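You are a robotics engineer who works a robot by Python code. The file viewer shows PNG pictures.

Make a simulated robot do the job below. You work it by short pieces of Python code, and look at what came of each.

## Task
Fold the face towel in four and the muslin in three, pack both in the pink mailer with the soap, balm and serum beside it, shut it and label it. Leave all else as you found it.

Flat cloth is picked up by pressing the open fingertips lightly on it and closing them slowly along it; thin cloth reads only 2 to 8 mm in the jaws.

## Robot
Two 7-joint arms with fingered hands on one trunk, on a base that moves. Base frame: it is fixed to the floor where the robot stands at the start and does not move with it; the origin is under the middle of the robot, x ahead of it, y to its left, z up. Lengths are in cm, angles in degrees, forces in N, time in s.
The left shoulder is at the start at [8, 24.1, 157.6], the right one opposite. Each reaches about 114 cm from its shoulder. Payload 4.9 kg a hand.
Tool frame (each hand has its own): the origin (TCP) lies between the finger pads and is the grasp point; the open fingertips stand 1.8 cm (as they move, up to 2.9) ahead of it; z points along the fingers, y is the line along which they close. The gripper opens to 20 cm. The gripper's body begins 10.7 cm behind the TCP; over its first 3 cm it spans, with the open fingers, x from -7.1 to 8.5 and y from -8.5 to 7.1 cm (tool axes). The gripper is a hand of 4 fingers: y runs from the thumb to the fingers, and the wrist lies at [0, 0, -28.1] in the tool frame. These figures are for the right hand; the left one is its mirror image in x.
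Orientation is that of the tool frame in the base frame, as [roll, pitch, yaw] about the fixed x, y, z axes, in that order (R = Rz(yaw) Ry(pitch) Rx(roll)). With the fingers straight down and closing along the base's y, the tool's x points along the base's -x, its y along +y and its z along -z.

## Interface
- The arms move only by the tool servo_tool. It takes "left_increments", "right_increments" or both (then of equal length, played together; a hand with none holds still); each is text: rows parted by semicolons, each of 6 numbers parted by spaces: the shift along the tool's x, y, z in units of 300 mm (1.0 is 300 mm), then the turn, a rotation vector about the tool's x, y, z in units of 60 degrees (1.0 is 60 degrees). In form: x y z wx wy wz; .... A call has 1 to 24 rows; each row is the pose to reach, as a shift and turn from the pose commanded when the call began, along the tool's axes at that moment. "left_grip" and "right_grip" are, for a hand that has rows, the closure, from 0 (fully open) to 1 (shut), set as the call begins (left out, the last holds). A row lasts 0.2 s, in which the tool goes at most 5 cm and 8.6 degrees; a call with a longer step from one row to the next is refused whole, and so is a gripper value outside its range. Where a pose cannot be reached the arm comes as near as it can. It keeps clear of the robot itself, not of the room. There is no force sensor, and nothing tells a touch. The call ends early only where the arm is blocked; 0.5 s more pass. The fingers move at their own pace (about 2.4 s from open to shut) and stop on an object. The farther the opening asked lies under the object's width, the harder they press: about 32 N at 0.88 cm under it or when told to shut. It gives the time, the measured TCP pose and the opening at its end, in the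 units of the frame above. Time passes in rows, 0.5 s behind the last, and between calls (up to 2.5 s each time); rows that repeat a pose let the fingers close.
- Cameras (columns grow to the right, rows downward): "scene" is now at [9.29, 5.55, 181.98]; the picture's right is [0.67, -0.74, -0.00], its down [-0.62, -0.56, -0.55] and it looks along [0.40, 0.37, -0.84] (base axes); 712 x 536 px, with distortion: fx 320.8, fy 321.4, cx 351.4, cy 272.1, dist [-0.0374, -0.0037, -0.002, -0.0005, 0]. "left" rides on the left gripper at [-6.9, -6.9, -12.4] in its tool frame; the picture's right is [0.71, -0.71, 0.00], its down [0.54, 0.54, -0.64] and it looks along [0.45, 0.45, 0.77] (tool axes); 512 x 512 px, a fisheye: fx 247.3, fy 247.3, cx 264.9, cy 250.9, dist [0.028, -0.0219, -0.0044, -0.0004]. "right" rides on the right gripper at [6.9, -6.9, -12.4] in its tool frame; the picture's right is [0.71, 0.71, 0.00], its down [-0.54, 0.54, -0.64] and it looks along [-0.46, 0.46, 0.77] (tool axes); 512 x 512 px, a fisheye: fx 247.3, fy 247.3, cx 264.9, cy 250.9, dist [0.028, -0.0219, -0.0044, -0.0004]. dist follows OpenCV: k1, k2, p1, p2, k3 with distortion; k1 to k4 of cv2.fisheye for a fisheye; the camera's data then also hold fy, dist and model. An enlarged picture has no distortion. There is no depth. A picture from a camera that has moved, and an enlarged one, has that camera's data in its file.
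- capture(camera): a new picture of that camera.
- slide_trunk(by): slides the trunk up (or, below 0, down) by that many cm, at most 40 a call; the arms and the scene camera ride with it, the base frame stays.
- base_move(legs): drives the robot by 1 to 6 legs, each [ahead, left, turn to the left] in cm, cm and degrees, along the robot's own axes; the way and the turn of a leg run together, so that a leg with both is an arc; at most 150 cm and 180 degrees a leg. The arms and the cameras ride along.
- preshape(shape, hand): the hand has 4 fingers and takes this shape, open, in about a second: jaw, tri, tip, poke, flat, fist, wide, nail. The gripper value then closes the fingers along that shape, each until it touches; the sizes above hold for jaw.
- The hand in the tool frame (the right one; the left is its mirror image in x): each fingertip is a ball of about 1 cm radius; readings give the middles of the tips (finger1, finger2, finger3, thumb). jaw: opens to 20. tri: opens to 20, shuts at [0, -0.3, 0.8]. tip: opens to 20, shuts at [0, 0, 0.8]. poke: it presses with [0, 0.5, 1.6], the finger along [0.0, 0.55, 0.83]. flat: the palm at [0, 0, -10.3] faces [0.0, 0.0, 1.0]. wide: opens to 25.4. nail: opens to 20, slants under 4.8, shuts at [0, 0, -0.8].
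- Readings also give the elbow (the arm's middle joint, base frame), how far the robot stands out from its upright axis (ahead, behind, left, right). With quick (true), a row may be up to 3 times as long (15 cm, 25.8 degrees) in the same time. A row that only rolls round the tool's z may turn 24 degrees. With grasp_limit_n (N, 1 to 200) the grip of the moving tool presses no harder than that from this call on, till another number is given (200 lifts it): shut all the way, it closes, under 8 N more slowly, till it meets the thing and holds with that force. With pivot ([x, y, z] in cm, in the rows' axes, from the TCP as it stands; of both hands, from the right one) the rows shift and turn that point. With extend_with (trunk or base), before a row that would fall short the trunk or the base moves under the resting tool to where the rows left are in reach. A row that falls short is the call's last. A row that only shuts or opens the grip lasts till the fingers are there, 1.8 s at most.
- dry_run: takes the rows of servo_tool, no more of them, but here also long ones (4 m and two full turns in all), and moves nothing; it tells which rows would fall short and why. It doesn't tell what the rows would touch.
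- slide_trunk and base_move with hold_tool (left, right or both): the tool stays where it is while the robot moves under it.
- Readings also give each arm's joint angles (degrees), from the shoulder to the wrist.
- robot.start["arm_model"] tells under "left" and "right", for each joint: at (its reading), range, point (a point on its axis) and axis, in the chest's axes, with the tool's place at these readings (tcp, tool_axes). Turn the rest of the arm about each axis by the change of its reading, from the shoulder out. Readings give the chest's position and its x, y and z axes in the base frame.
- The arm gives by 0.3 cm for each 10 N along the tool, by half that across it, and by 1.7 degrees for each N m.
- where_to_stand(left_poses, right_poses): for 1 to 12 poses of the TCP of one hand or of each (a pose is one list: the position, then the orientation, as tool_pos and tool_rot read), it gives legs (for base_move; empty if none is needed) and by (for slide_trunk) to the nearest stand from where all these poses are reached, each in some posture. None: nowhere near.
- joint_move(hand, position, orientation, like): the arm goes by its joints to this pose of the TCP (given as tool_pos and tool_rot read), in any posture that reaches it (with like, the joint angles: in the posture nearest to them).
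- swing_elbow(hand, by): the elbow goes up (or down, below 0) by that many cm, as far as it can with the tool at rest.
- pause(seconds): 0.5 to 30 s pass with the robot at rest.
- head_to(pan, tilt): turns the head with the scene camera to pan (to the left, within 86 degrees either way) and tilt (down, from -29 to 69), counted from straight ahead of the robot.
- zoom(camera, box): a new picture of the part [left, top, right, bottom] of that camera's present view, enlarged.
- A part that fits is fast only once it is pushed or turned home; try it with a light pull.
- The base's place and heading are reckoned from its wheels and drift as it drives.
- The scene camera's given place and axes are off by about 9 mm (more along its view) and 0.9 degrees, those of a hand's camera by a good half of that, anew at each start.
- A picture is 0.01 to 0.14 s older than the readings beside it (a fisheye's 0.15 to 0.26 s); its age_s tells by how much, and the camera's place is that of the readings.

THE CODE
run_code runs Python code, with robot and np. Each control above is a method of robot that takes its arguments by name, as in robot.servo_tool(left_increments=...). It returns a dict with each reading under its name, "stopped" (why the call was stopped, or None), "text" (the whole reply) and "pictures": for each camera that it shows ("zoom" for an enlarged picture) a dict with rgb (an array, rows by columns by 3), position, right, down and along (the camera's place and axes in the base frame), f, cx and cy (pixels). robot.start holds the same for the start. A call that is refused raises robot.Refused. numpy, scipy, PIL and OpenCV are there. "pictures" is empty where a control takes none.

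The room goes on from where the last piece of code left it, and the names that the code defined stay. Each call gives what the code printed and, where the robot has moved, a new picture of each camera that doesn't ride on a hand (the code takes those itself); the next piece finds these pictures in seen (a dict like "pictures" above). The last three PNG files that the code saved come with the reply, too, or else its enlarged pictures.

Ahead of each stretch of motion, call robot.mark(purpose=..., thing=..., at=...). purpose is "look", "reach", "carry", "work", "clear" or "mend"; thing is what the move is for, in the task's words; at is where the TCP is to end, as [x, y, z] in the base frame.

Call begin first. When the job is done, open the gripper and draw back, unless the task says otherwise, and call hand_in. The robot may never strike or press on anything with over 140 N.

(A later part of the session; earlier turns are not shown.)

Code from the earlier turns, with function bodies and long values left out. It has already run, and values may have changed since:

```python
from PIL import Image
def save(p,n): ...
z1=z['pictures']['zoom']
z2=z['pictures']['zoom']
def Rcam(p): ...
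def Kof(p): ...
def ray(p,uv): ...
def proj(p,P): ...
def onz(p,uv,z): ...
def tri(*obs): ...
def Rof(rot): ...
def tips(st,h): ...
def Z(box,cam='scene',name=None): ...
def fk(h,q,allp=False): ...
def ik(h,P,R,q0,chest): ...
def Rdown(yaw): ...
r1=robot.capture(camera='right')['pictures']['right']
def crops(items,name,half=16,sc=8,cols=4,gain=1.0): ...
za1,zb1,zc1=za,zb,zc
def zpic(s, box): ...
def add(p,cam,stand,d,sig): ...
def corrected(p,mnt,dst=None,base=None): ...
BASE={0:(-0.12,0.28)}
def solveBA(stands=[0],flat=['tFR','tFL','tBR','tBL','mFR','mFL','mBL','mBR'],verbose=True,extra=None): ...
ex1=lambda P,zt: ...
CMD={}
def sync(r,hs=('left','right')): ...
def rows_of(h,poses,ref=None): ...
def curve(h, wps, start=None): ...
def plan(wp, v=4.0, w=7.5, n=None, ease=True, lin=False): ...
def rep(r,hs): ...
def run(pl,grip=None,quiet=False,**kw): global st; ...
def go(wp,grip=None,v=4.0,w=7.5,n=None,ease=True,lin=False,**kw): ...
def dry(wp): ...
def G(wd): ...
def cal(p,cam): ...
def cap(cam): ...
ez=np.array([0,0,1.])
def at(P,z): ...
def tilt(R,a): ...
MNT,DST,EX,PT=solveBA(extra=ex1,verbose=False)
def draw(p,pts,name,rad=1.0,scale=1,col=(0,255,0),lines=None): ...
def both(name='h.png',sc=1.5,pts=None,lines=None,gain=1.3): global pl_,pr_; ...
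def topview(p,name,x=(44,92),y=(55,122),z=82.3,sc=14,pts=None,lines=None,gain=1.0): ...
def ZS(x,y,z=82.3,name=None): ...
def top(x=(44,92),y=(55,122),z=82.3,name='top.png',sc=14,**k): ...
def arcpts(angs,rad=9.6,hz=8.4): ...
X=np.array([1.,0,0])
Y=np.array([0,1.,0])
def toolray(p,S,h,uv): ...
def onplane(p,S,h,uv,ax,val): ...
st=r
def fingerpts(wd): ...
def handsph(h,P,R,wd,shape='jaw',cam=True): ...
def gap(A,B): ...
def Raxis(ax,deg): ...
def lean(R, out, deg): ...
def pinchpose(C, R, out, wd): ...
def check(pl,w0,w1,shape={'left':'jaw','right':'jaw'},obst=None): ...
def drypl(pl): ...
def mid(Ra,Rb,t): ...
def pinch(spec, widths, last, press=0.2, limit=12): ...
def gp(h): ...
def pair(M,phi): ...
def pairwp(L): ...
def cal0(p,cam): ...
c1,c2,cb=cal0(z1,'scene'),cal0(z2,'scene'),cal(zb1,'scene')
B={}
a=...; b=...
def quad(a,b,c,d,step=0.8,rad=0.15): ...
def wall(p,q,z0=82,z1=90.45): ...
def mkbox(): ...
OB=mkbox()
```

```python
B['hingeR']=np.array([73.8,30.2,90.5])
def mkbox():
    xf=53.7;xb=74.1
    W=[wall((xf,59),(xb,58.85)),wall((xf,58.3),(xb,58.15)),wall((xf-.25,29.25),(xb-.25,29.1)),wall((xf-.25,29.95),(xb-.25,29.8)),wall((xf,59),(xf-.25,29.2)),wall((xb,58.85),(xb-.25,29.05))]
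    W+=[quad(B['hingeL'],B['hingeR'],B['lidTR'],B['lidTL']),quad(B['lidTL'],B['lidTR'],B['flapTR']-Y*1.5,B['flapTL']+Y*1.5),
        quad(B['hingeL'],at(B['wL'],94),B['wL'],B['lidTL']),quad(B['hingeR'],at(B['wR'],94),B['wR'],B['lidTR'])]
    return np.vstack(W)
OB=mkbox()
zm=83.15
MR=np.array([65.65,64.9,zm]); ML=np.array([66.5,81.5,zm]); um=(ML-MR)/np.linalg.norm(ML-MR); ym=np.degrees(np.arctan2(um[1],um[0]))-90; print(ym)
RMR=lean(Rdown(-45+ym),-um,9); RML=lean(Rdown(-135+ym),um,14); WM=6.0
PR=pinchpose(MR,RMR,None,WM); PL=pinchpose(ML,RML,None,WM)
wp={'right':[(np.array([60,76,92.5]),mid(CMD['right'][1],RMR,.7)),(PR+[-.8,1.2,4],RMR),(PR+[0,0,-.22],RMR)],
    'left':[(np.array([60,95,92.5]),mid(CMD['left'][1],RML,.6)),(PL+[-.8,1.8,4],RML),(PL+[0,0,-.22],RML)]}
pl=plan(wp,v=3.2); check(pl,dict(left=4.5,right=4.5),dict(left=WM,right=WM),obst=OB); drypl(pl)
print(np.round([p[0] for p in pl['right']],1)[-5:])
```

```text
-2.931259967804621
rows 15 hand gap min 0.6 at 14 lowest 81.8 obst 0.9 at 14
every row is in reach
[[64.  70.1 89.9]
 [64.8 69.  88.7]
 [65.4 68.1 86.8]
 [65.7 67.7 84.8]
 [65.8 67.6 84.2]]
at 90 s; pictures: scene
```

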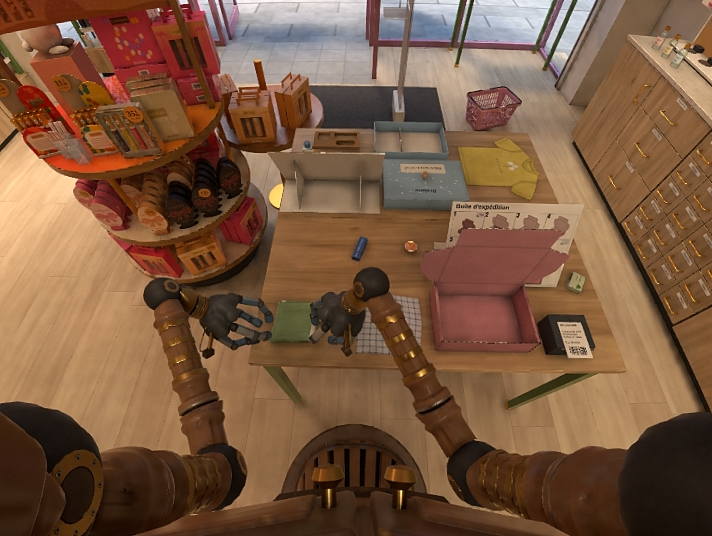

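```python
ML=np.array([66.5,81.9,zm]); RML=lean(Rdown(-135+ym),um,18); PL=pinchpose(ML,RML,None,WM)
wp={'right':[(np.array([60,76,92.5]),mid(CMD['right'][1],RMR,.7)),(PR+[-.8,1.0,4],RMR),(PR+[0,0,1],RMR),(PR+[0,0,-.22],RMR)],
    'left':[(np.array([60,95,92.5]),mid(CMD['left'][1],RML,.6)),(PL+[-.8,1.8,4],RML),(PL+[0,0,1],RML),(PL+[0,0,-.22],RML)]}
pl=plan(wp,v=3.0); check(pl,dict(left=4.5,right=4.5),dict(left=WM,right=WM),obst=OB)
robot.mark(purpose='reach',thing='muslin',at=list(PR))
r=run(pl,grip=G(WM)); print(tips(r,'left'),tips(r,'right'))
both('h0.png')
```

```text
rows 16 hand gap min 1.7 at 14 lowest 81.8 obst 0.9 at 15
right [65.73 67.29 84.32] [173.7, -6.1, 132.3] err [-0.06 -0.27  0.16] rot err [-0.25 -0.1  -0.11] w 6.07 q [-18.7, 4.1, 16.4, 90.3, 7.5, -93.2, -39.0]
left [66.34 79.34 84.72] [166.9, 12.6, 40.5] err [-0.04 -0.12  0.16] rot err [-0.11 -0.12 -0.1 ] w 6.01 q [-15.6, 11.0, -7.9, 80.8, 18.4, -85.3, -25.2]
[[63.41 76.49 84.84]
 [69.01 76.24 84.87]
 [69.18 81.55 83.07]
 [63.76 81.83 83.08]] [[63.05 70.37 83.97]
 [68.68 69.98 83.94]
 [68.46 64.65 83.1 ]
 [62.84 64.81 83.25]]
at 93 s; pictures: scene, h0.png
```

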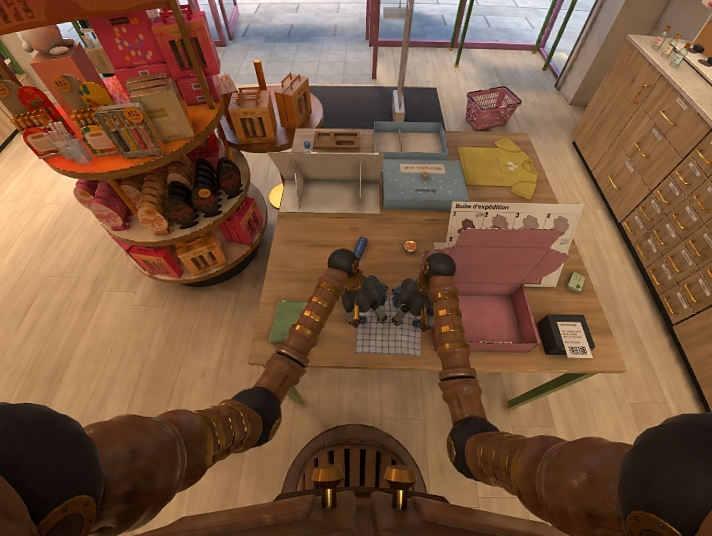

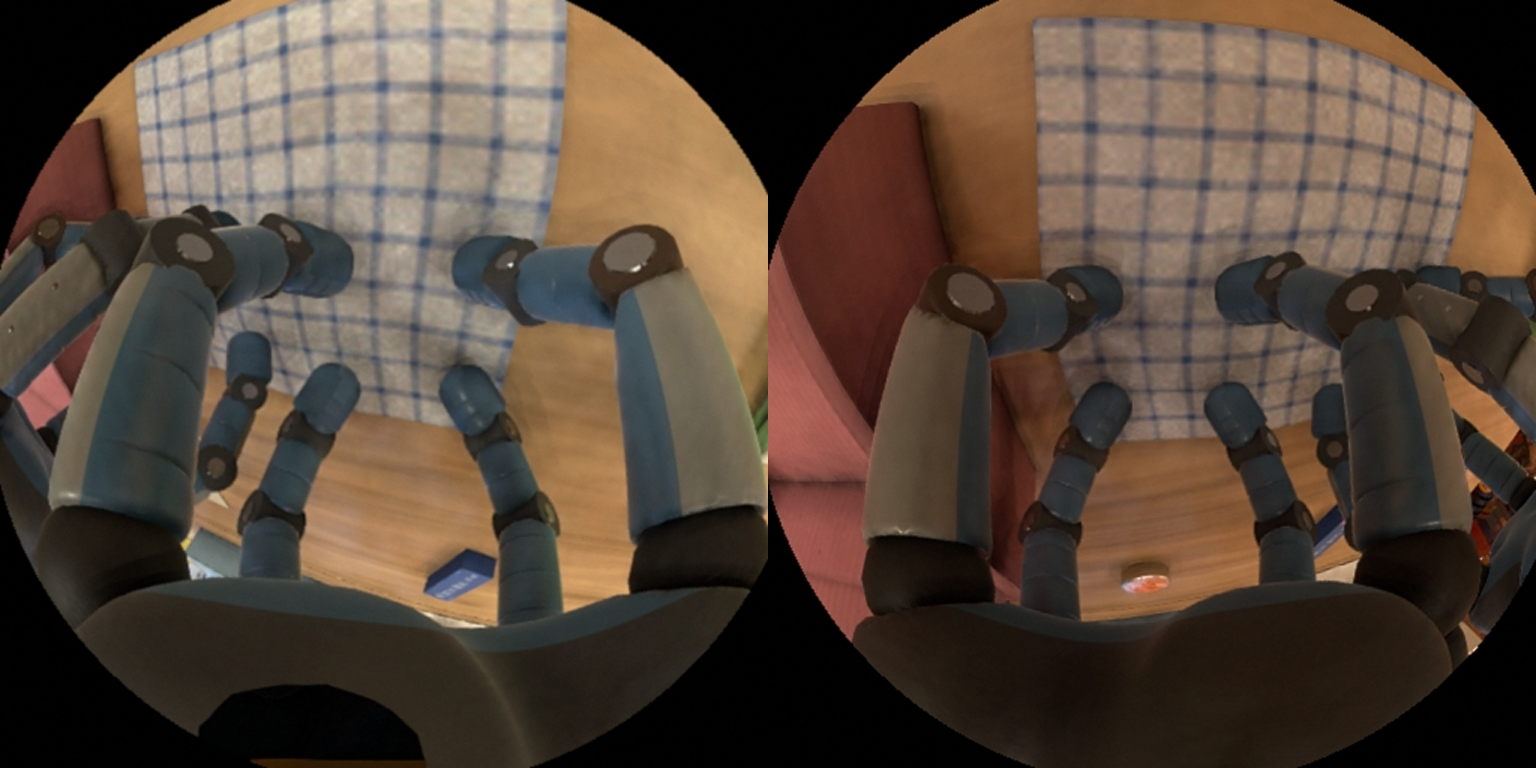

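```python
robot.mark(purpose='work',thing='muslin',at=list(pinchpose(MR,RMR,None,1)))
r=pinch({'left':(ML,RML),'right':(MR,RMR)},[4.7,3.4,2.1],0.9,press=0.36)
both('h0.png'); p=top(x=(46,80),y=(56,92),z=82.1,name='top.png',sc=22)
```

```text
4.7 [(4.99, np.float64(0.27)), (5.0, np.float64(0.24))] 94.0
3.4 [(3.89, np.float64(-0.11)), (3.61, np.float64(0.11))] 95.0
2.1 [(2.11, np.float64(0.3)), (2.2, np.float64(0.1))] 96.8
left [66.35 81.27 84.28] [166.9, 12.5, 40.6] err [-0.11  0.1   0.3 ] rot err [-0.04 -0.19  0.  ] w 0.02 q [-14.2, 10.3, -7.2, 81.2, 18.3, -85.5, -27.2]
right [65.75 65.8  84.24] [173.3, -6.0, 132.3] err [0.05 0.01 0.39] rot err [-0.05 -0.46 -0.16] w 0.0 q [-17.5, 3.8, 17.2, 90.4, 7.8, -92.9, -41.0]
[[-1.35, -0.05, 1.05], [0.0, 1.25, 0.99], [1.22, 0.06, 0.85], [-0.02, -1.0, 1.0]]
[[1.24, 0.07, 1.18], [0.02, 1.21, 1.02], [-1.14, 0.08, 0.9], [0.04, -0.89, 0.82]]
at 98 s; pictures: scene, h0.png, top.png
```

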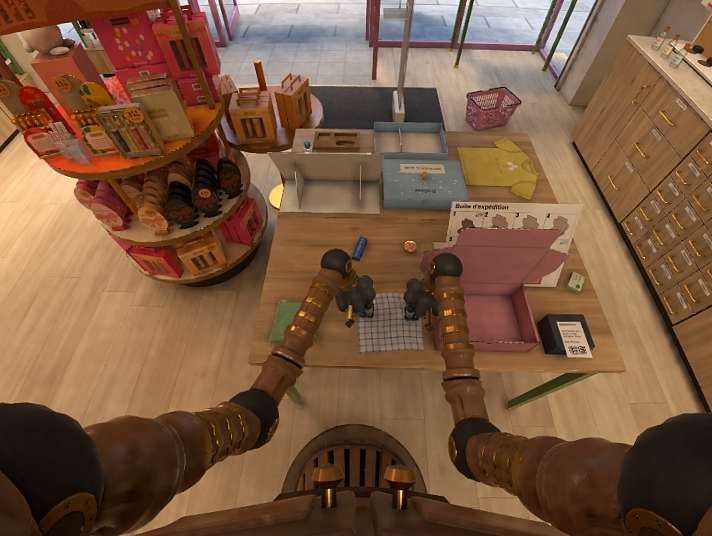

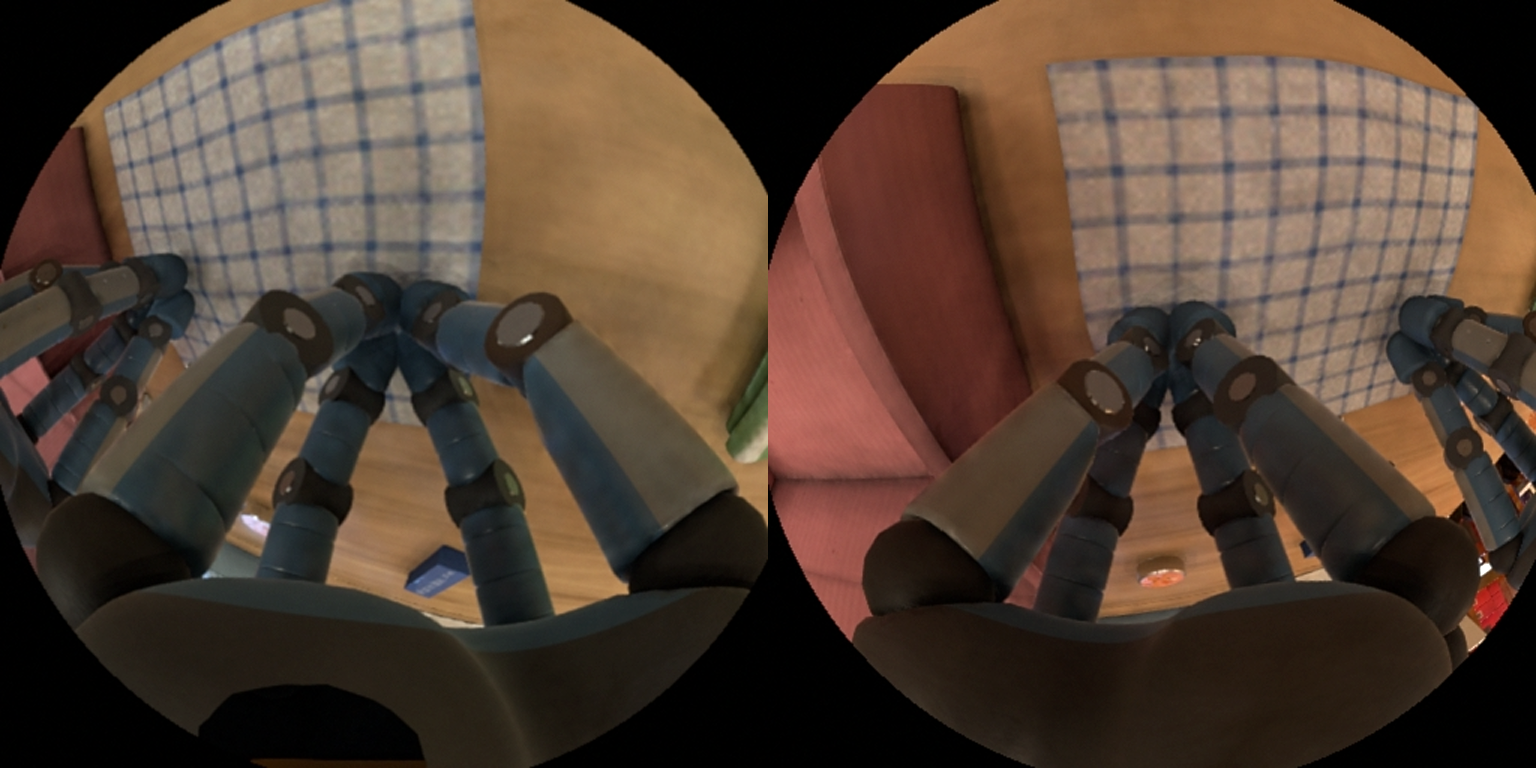

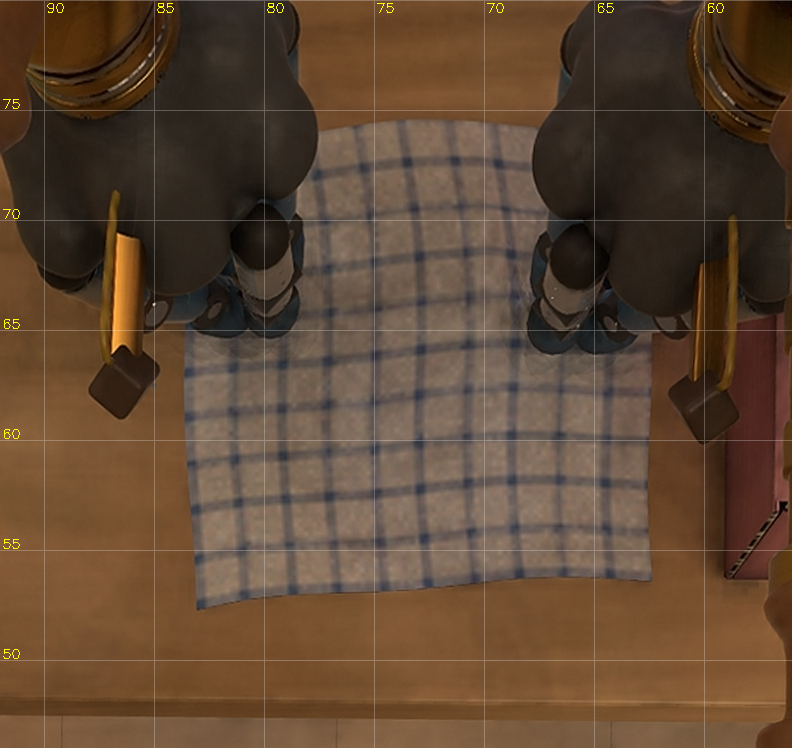

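```python
a,Ra=CMD['left']; b,Rb=CMD['right']
robot.mark(purpose='mend',thing='muslin',at=list(b+[-2.0,6.5,0]))
r=go({'left':[(a+[-.3,6.5,.1],Ra)],'right':[(b+[-2.0,6.5,.15],Rb)]},v=1.2)
both('h0.png'); p=top(x=(46,80),y=(60,98),z=82.1,name='top.png',sc=22)
```

```text
left [66.21 87.41 84.57] [166.7, 12.7, 40.4] err [ 0.05 -0.26  0.49] rot err [-0.32 -0.17 -0.15] w 0.02 q [-9.6, 7.3, -4.6, 85.0, 18.4, -88.5, -33.9]
right [63.95 72.06 84.54] [173.2, -5.6, 132.2] err [ 0.25 -0.23  0.54] rot err [-0.28 -0.81 -0.27] w 0.0 q [-22.0, 1.9, 12.8, 93.0, 7.9, -92.1, -32.2]
at 100 s; pictures: scene, h0.png, top.png
```

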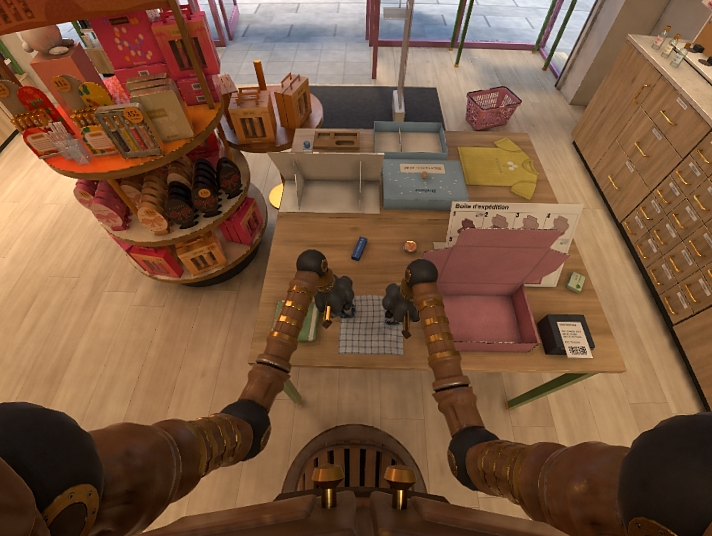

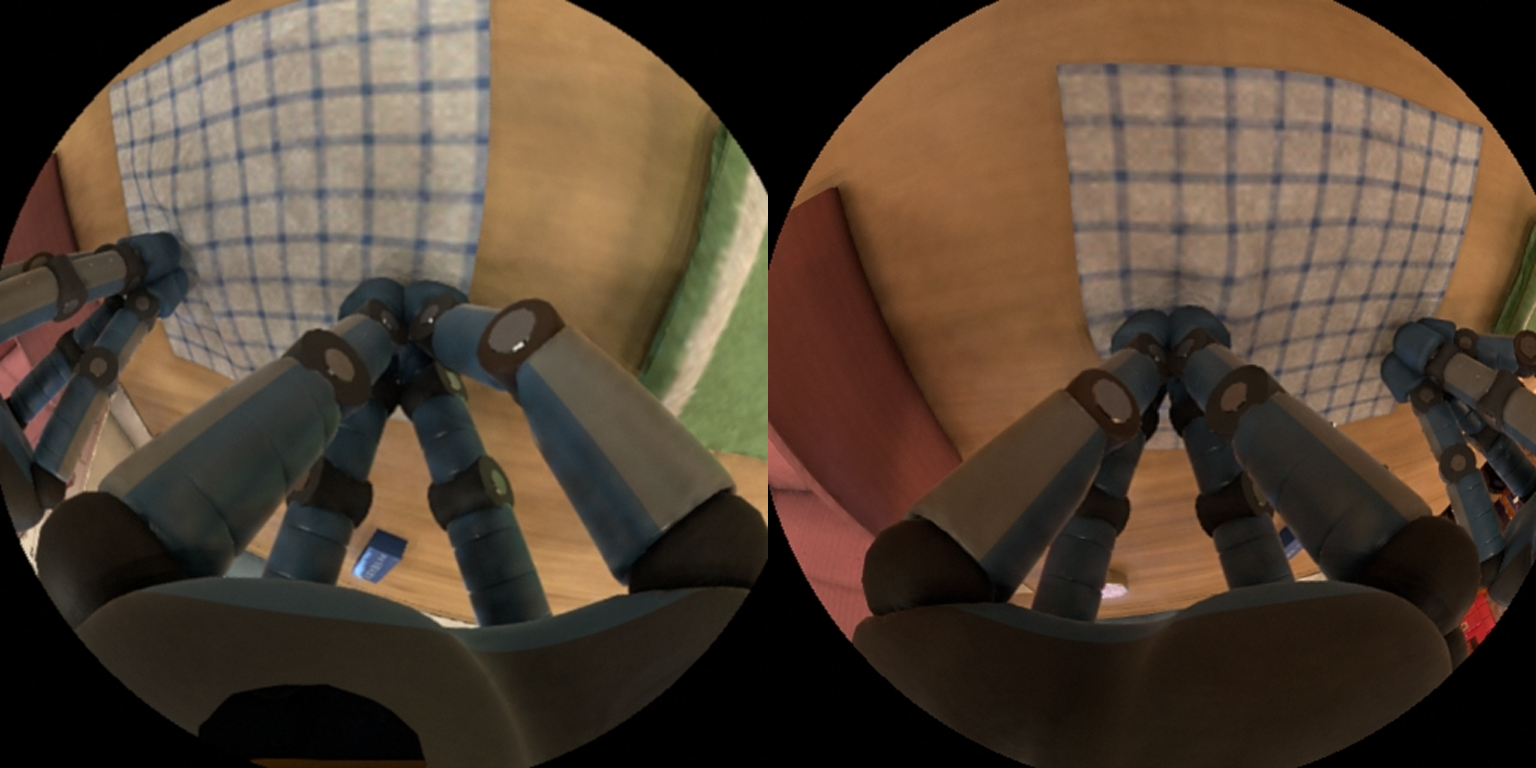

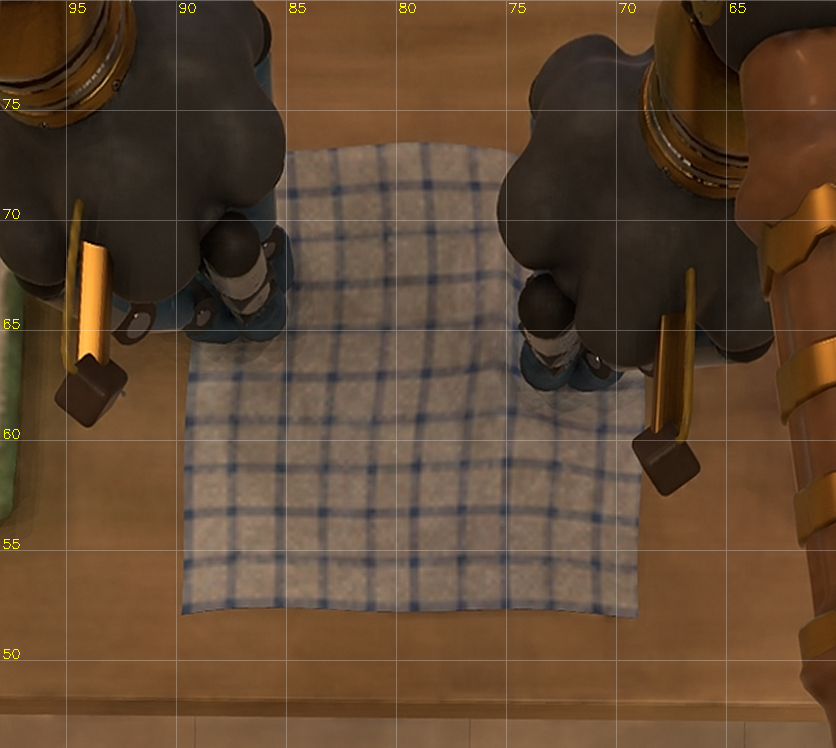

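```python
zm=83.08
MR=np.array([65.9,70.6,zm]); ML=np.array([66.2,87.9,zm]); um=(ML-MR)/np.linalg.norm(ML-MR); ym=np.degrees(np.arctan2(um[1],um[0]))-90
RMR=lean(Rdown(-45+ym),-um,18); RML=lean(Rdown(-135+ym),um,18); WM=8.0
PR=pinchpose(MR,RMR,None,WM); PL=pinchpose(ML,RML,None,WM)
a,Ra=CMD['left']; b,Rb=CMD['right']
r=go({'left':[(a+[0,0,2.2],Ra)],'right':[(b+[0,0,2.2],Rb)]},n=2,quiet=True)
pl=plan({'left':[(PL+[0,0,1.6],RML),(PL+[0,0,-.4],RML)],'right':[(PR+[0,0,1.6],RMR),(PR+[0,0,-.4],RMR)]},n=9); check(pl,dict(left=0,right=0),dict(left=WM,right=WM),obst=OB)
robot.mark(purpose='mend',thing='muslin',at=list(PR))
r=run(pl,grip=G(WM),grasp_limit_n=12); print(tips(r,'left'),tips(r,'right'))
def pstep(spec,wd,press,limit,rows=2):
    a={h:CMD[h][0] for h in spec}
    pl={h:[(a[h]+(pinchpose(C,R,None,wd)-[0,0,press]-a[h])*(k+1)/rows,R) for k in range(rows)] for h,(C,R) in spec.items()}
    r=run(pl,grip=G(wd),quiet=True,grasp_limit_n=limit)
    for h in spec:
        T=tips(r,h); T=T[np.argsort(T[:,2])[:2]]; T=T[np.argsort(T[:,0])]
        print(wd,h,r[h+'_width'],'dz %.2f'%(r[h+'_tool_pos'][2]-CMD[h][0][2]),T.round(2).tolist())
    return r
spec={'left':(ML,RML),'right':(MR,RMR)}
robot.mark(purpose='work',thing='muslin',at=list(pinchpose(MR,RMR,None,1)))
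r=pstep(spec,7.0,0.4,6); r=pstep(spec,6.0,0.4,6)
both('h0.png'); p=top(x=(46,80),y=(60,98),z=82.1,name='top.png',sc=22)
```

```text
rows 9 hand gap min 1.1 at 5 lowest 81.5 obst 2.5 at 8
left [66.13 84.93 85.  ] [167.5, 12.5, 42.8] err [-0.02  0.14  0.47] rot err [0.4  0.2  0.13] w 7.98 q [-11.7, 8.3, -6.0, 84.5, 17.7, -87.8, -28.2]
right [65.91 73.61 84.91] [167.5, -12.5, 135.4] err [-0.04 -0.1   0.38] rot err [-0.39  0.21  0.05] w 8.08 q [-19.3, 4.9, 14.6, 88.8, 16.2, -91.7, -38.5]
[[62.55 81.4  85.3 ]
 [69.59 81.31 85.24]
 [69.65 87.91 83.15]
 [62.85 88.   83.29]] [[62.48 77.27 85.29]
 [69.56 77.25 85.17]
 [69.33 70.53 83.08]
 [62.56 70.61 83.22]]
7.0 left 6.94 dz 0.08 [[63.46, 87.66, 83.17], [68.77, 87.42, 83.24]]
7.0 right 7.08 dz 0.23 [[62.92, 70.77, 83.38], [68.6, 70.77, 83.32]]
6.0 left 5.99 dz 0.20 [[63.73, 87.54, 83.17], [68.59, 87.55, 83.1]]
6.0 right 5.79 dz 0.25 [[63.49, 70.94, 83.25], [68.06, 70.92, 83.28]]
at 107 s; pictures: scene, h0.png, top.png
```

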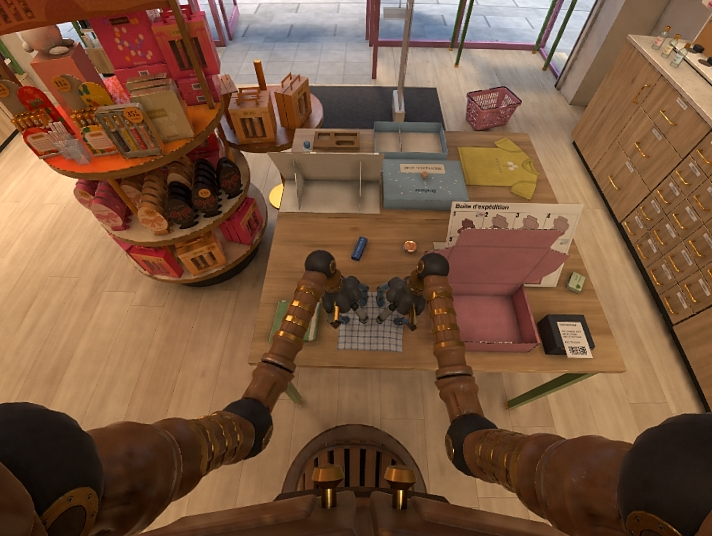

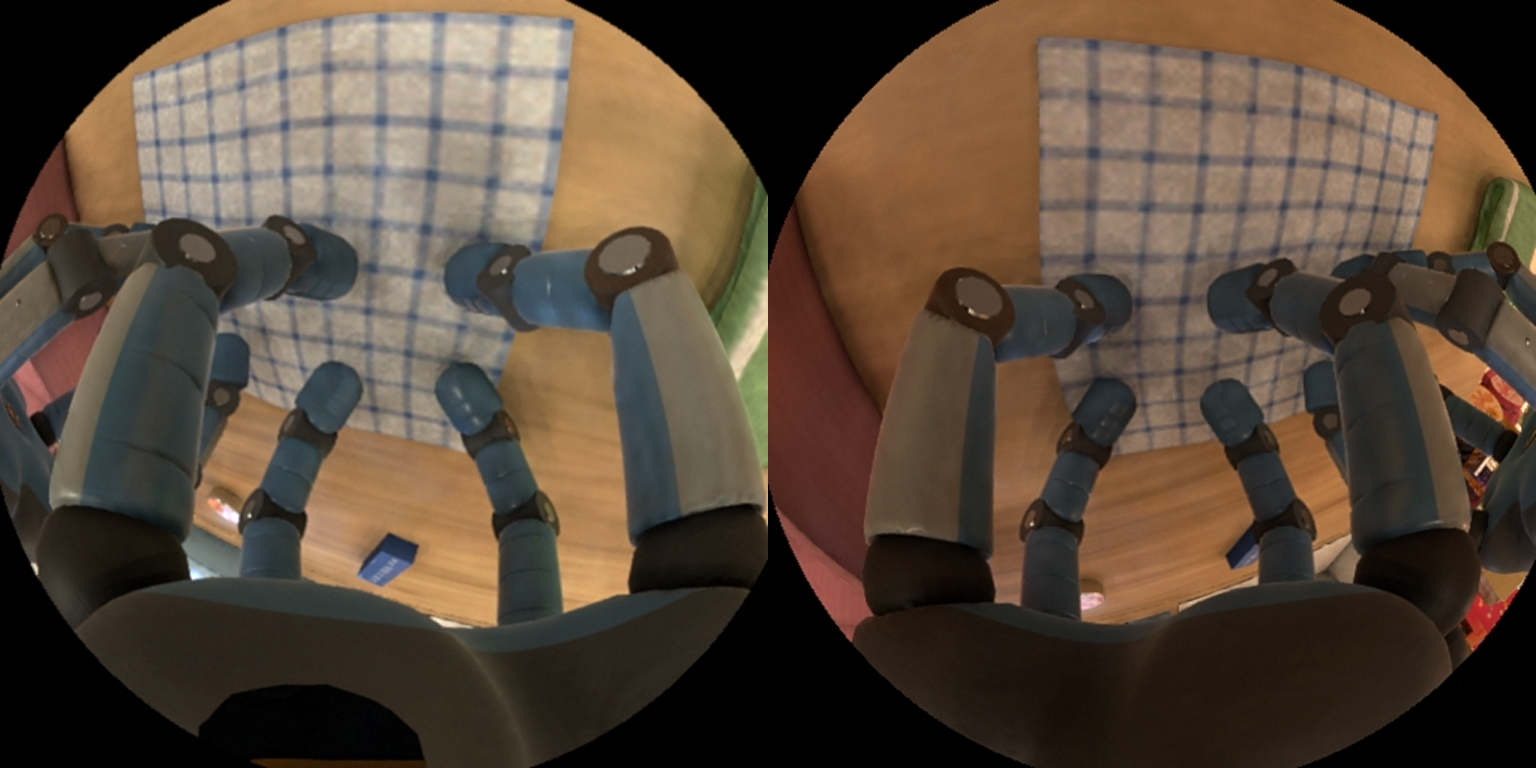

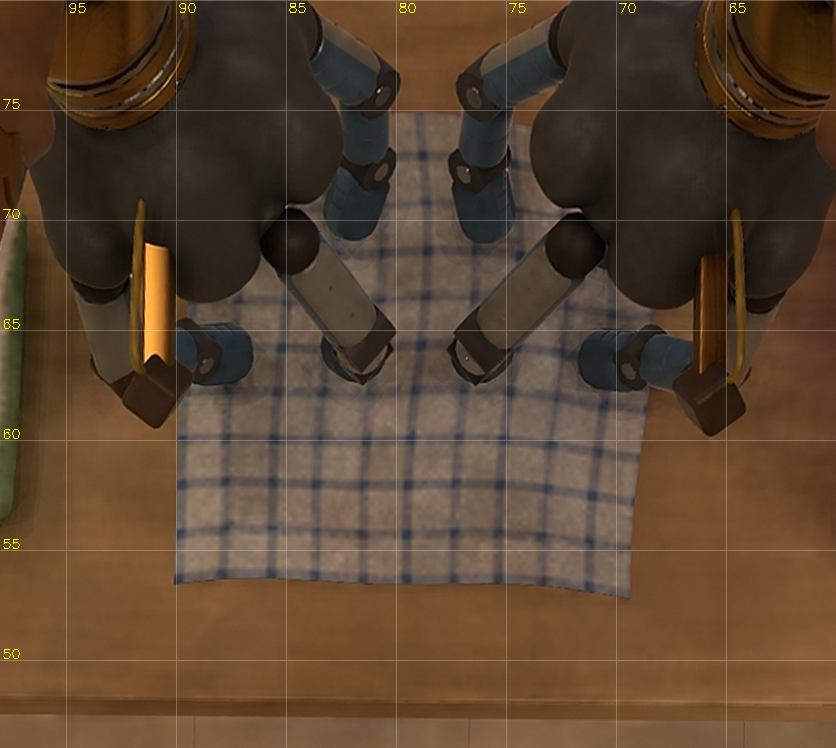

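```python
RMR2=lean(RMR,X,1.6); RML2=lean(RML,X,1.6)
spec={'left':(ML,RML2),'right':(MR,RMR2)}
pl={h:[(pinchpose(C,R,None,6.0)-[0,0,.45],R)] for h,(C,R) in spec.items()}; r=run(pl)
print(r['left_fingertips'],r['right_fingertips'])
r=pstep(spec,5.2,0.45,6,rows=2); print(r['left_fingertips'],r['right_fingertips'])
both('h0.png'); p=top(x=(46,80),y=(60,98),z=82.1,name='top.png',sc=22)
```

```text
left [66.24 85.32 84.82] [168.4, 13.5, 43.0] err [ 0.04 -0.14  0.55] rot err [ 0.36 -0.07  0.12] w 5.88 q [-11.3, 9.0, -5.6, 83.4, 18.3, -88.8, -28.8]
right [66.17 73.17 84.77] [168.3, -13.5, 135.4] err [0.18 0.13 0.51] rot err [-0.24 -0.13  0.24] w 5.97 q [-18.7, 5.9, 15.0, 87.4, 16.3, -92.8, -39.2]
[[-3.91, -0.02, 0.79], [0.03, 3.86, 0.72], [3.68, 0.01, 0.79], [0.0, -4.01, 0.82]] [[3.91, -0.02, 0.81], [-0.07, 3.95, 0.82], [-3.81, -0.03, 0.66], [0.03, -3.86, 0.76]]
5.2 left 5.01 dz 0.14 [[63.96, 87.5, 83.36], [68.0, 87.37, 83.21]]
5.2 right 5.33 dz 0.00 [[63.74, 70.92, 83.13], [67.95, 70.97, 82.99]]
[[-2.89, -0.05, 0.45], [0.0, 2.8, 0.48], [2.76, -0.03, 0.48], [-0.06, -2.93, 0.43]] [[2.79, 0.01, 0.53], [-0.02, 2.79, 0.48], [-2.85, 0.02, 0.54], [0.05, -3.03, 0.48]]
at 109 s; pictures: scene, h0.png, top.png
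```

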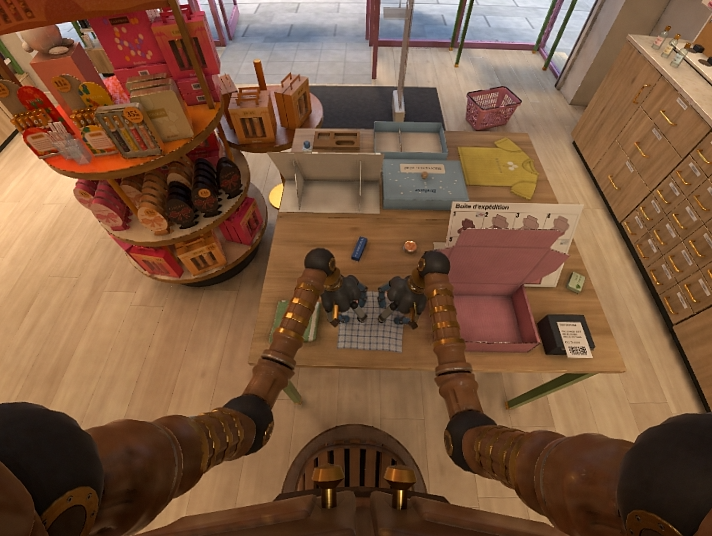

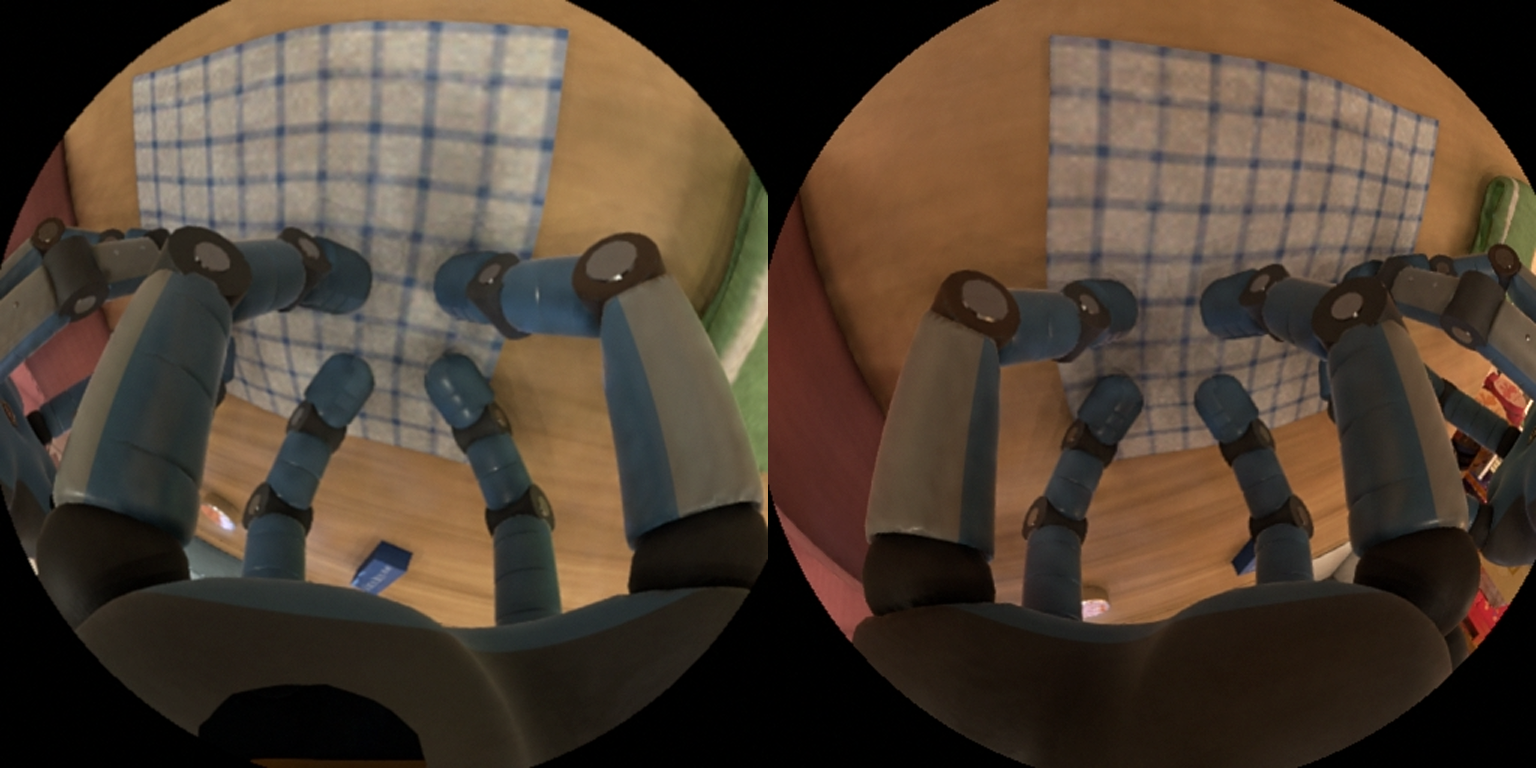

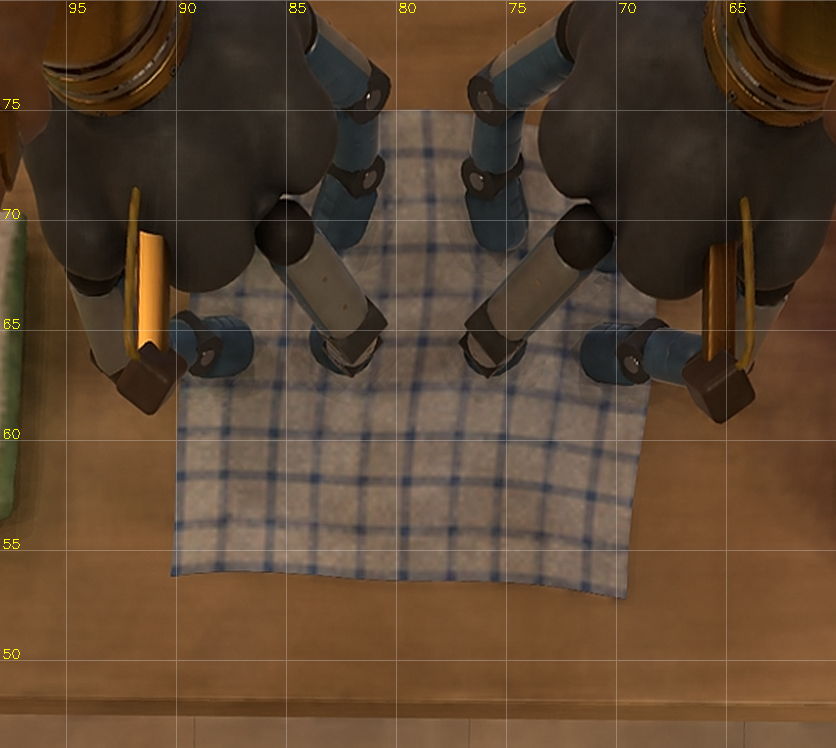

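```python
MR=np.array([66.9,70.1,zm]); ML=np.array([67.8,88.0,zm]); um=(ML-MR)/np.linalg.norm(ML-MR); ym=np.degrees(np.arctan2(um[1],um[0]))-90
RMR=lean(lean(Rdown(-45+ym),-um,10),X,0.5); RML=lean(lean(Rdown(-135+ym),um,10),X,0.5); WM=6.3
PR=pinchpose(MR,RMR,None,WM); PL=pinchpose(ML,RML,None,WM)
a,Ra=CMD['left']; b,Rb=CMD['right']
robot.mark(purpose='mend',thing='muslin',at=list(PR))
r=go({'left':[(a+[0,0,1.8],Ra)],'right':[(b+[0,0,1.8],Rb)]},n=1,quiet=True)
pl=plan({'left':[(PL+[0,0,1.3],RML),(PL+[0,0,-.25],RML)],'right':[(PR+[0,0,1.3],RMR),(PR+[0,0,-.25],RMR)]},n=6); check(pl,dict(left=5,right=5),dict(left=WM,right=WM),obst=OB)
r=run(pl,grip=G(WM),grasp_limit_n=7.5); print(r['left_fingertips'],r['right_fingertips'])
def shut(spec,w0,w1,press,n=5,hold=0,limit=7.0):
    pl={h:[(pinchpose(C,R,None,w0+(w1-w0)*min(1,(k+1)/n))-[0,0,press],R) for k in range(n+hold)] for h,(C,R) in spec.items()}
    t0=st['clock']; r=run(pl,grip=1.0,grasp_limit_n=limit); print('t',t0,r['clock'])
    for h in spec: print(r[h+'_fingertips'])
    return r
robot.mark(purpose='work',thing='muslin',at=list(pinchpose(MR,RMR,None,1)))
spec={'left':(ML,RML),'right':(MR,RMR)}
r=shut(spec,WM,1.0,0.25,n=5)
both('h0.png'); p=top(x=(46,80),y=(60,98),z=82.1,name='top.png',sc=22)
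```

```text
rows 6 hand gap min 1.2 at 5 lowest 81.7 obst 1.6 at 2
left [67.7  85.31 84.39] [173.5, 7.4, 42.0] err [0.03 0.06 0.26] rot err [0.22 0.16 0.24] w 6.34 q [-13.1, 11.8, -8.1, 80.4, 11.1, -89.5, -26.5]
right [67.1  72.74 84.44] [173.1, -7.1, 132.7] err [ 0.05 -0.11  0.31] rot err [-0.1  -0.32  0.17] w 6.33 q [-24.8, 6.8, 18.0, 87.1, 7.7, -91.8, -34.9]
[[-4.19, 0.05, 0.76], [-0.05, 4.16, 0.85], [3.98, 0.0, 0.8], [-0.01, -4.0, 0.82]] [[4.06, 0.04, 0.88], [-0.04, 4.1, 0.82], [-3.94, 0.14, 0.81], [0.0, -4.08, 0.78]]
left [67.72 87.2  84.04] [173.5, 7.5, 42.0] err [-0.04  0.1   0.24] rot err [0.15 0.23 0.24] w 2.99 q [-11.7, 11.3, -7.4, 80.7, 11.1, -89.7, -28.5]
right [67.03 70.93 84.11] [173.1, -7.4, 132.6] err [ 0.08 -0.07  0.31] rot err [ 0.12 -0.11  0.07] w 2.53 q [-23.4, 6.7, 18.7, 86.8, 7.8, -92.1, -36.8]
t 111.8 113.2
[[-2.54, 0.02, 0.81], [-0.07, 2.42, 0.77], [2.25, 0.22, 0.86], [0.03, -2.3, 0.74]]
[[2.32, -0.01, 0.89], [0.03, 2.16, 0.9], [-1.97, 0.17, 0.71], [-0.05, -1.99, 0.68]]
at 117 s; pictures: scene, h0.png, top.png
```

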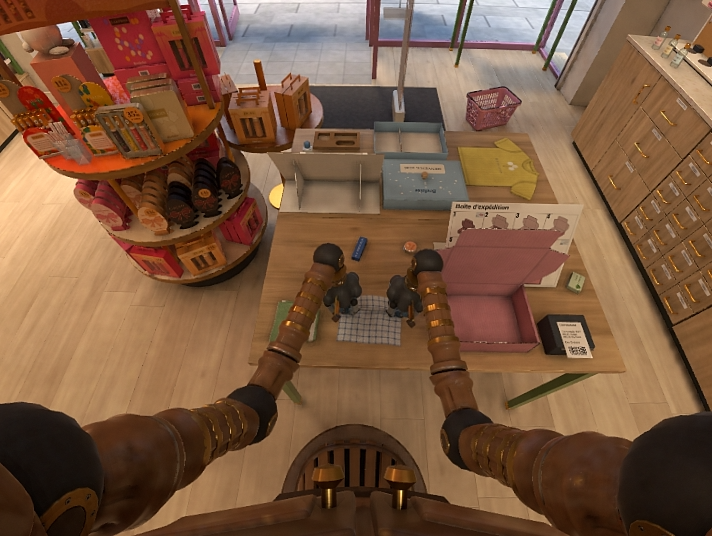

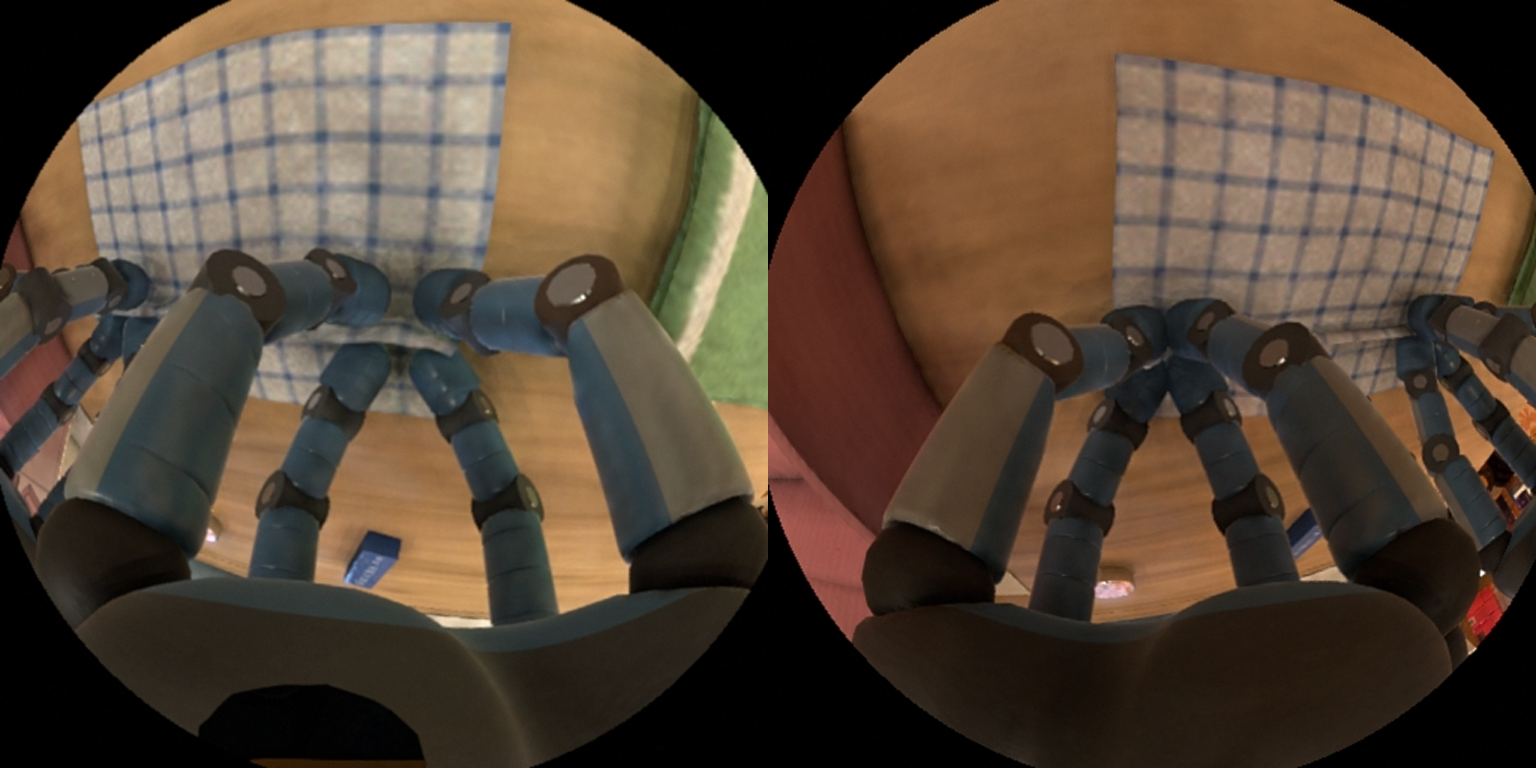

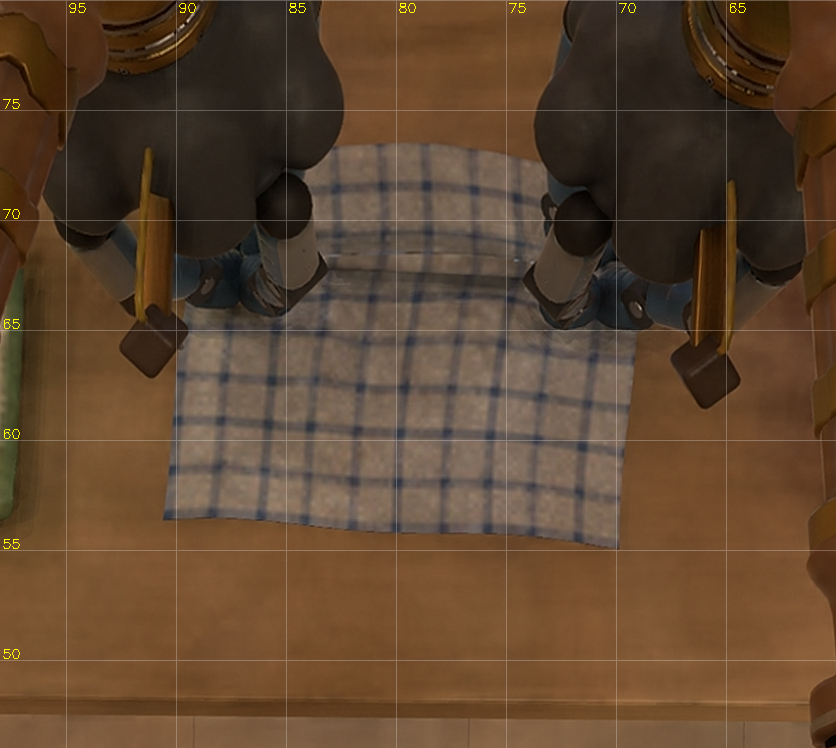

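```python
exm=np.cross(um,ez); print(exm)
a,Ra=CMD['left']; b,Rb=CMD['right']
angs=[20,45,70,90,115,140,160,175]
def arc(a0,rad,hz,dz): return [a0-exm*(rad-rad*np.cos(np.radians(t)))+ez*(0.25+hz*np.sin(np.radians(t))+dz*t/180) for t in angs]
wp={'left':[(q,Ra) for q in arc(a,4.75,4.0,0.75)],'right':[(q,Rb) for q in arc(b,4.85,4.0,0.75)]}
pl=plan(wp,v=1.2); check(pl,dict(left=.5,right=.5),dict(left=.5,right=.5),obst=OB)
robot.mark(purpose='work',thing='muslin',at=list(pl['right'][-1][0]))
r=run(pl); print(r['left_fingertips'],r['right_fingertips'])
both('h0.png'); p=top(x=(46,74),y=(62,98),z=82.2,name='top.png',sc=24)
```

```text
[ 1.   -0.05  0.  ]
rows 14 hand gap min 7.2 at 0 lowest 82.0 obst 1.5 at 0
left [58.4  87.71 85.21] [173.5, 7.6, 41.9] err [0.11 0.14 0.08] rot err [0.09 0.31 0.14] w 0.01 q [-12.3, -0.9, -8.3, 96.6, 9.6, -93.1, -26.5]
right [57.31 71.44 84.93] [173.0, -7.4, 132.7] err [ 0.03 -0.05 -0.2 ] rot err [ 0.18 -0.19  0.15] w 0.2 q [-25.7, -6.4, 15.0, 101.8, 11.6, -93.4, -30.4]
[[-1.32, -0.37, 1.04], [0.01, 1.03, 1.18], [1.33, 0.14, 0.99], [-0.04, -1.17, 0.94]] [[1.21, -0.3, 1.04], [-0.1, 0.96, 1.11], [-1.33, 0.11, 0.88], [-0.03, -1.24, 0.77]]
at 123 s; pictures: scene, h0.png, top.png
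```

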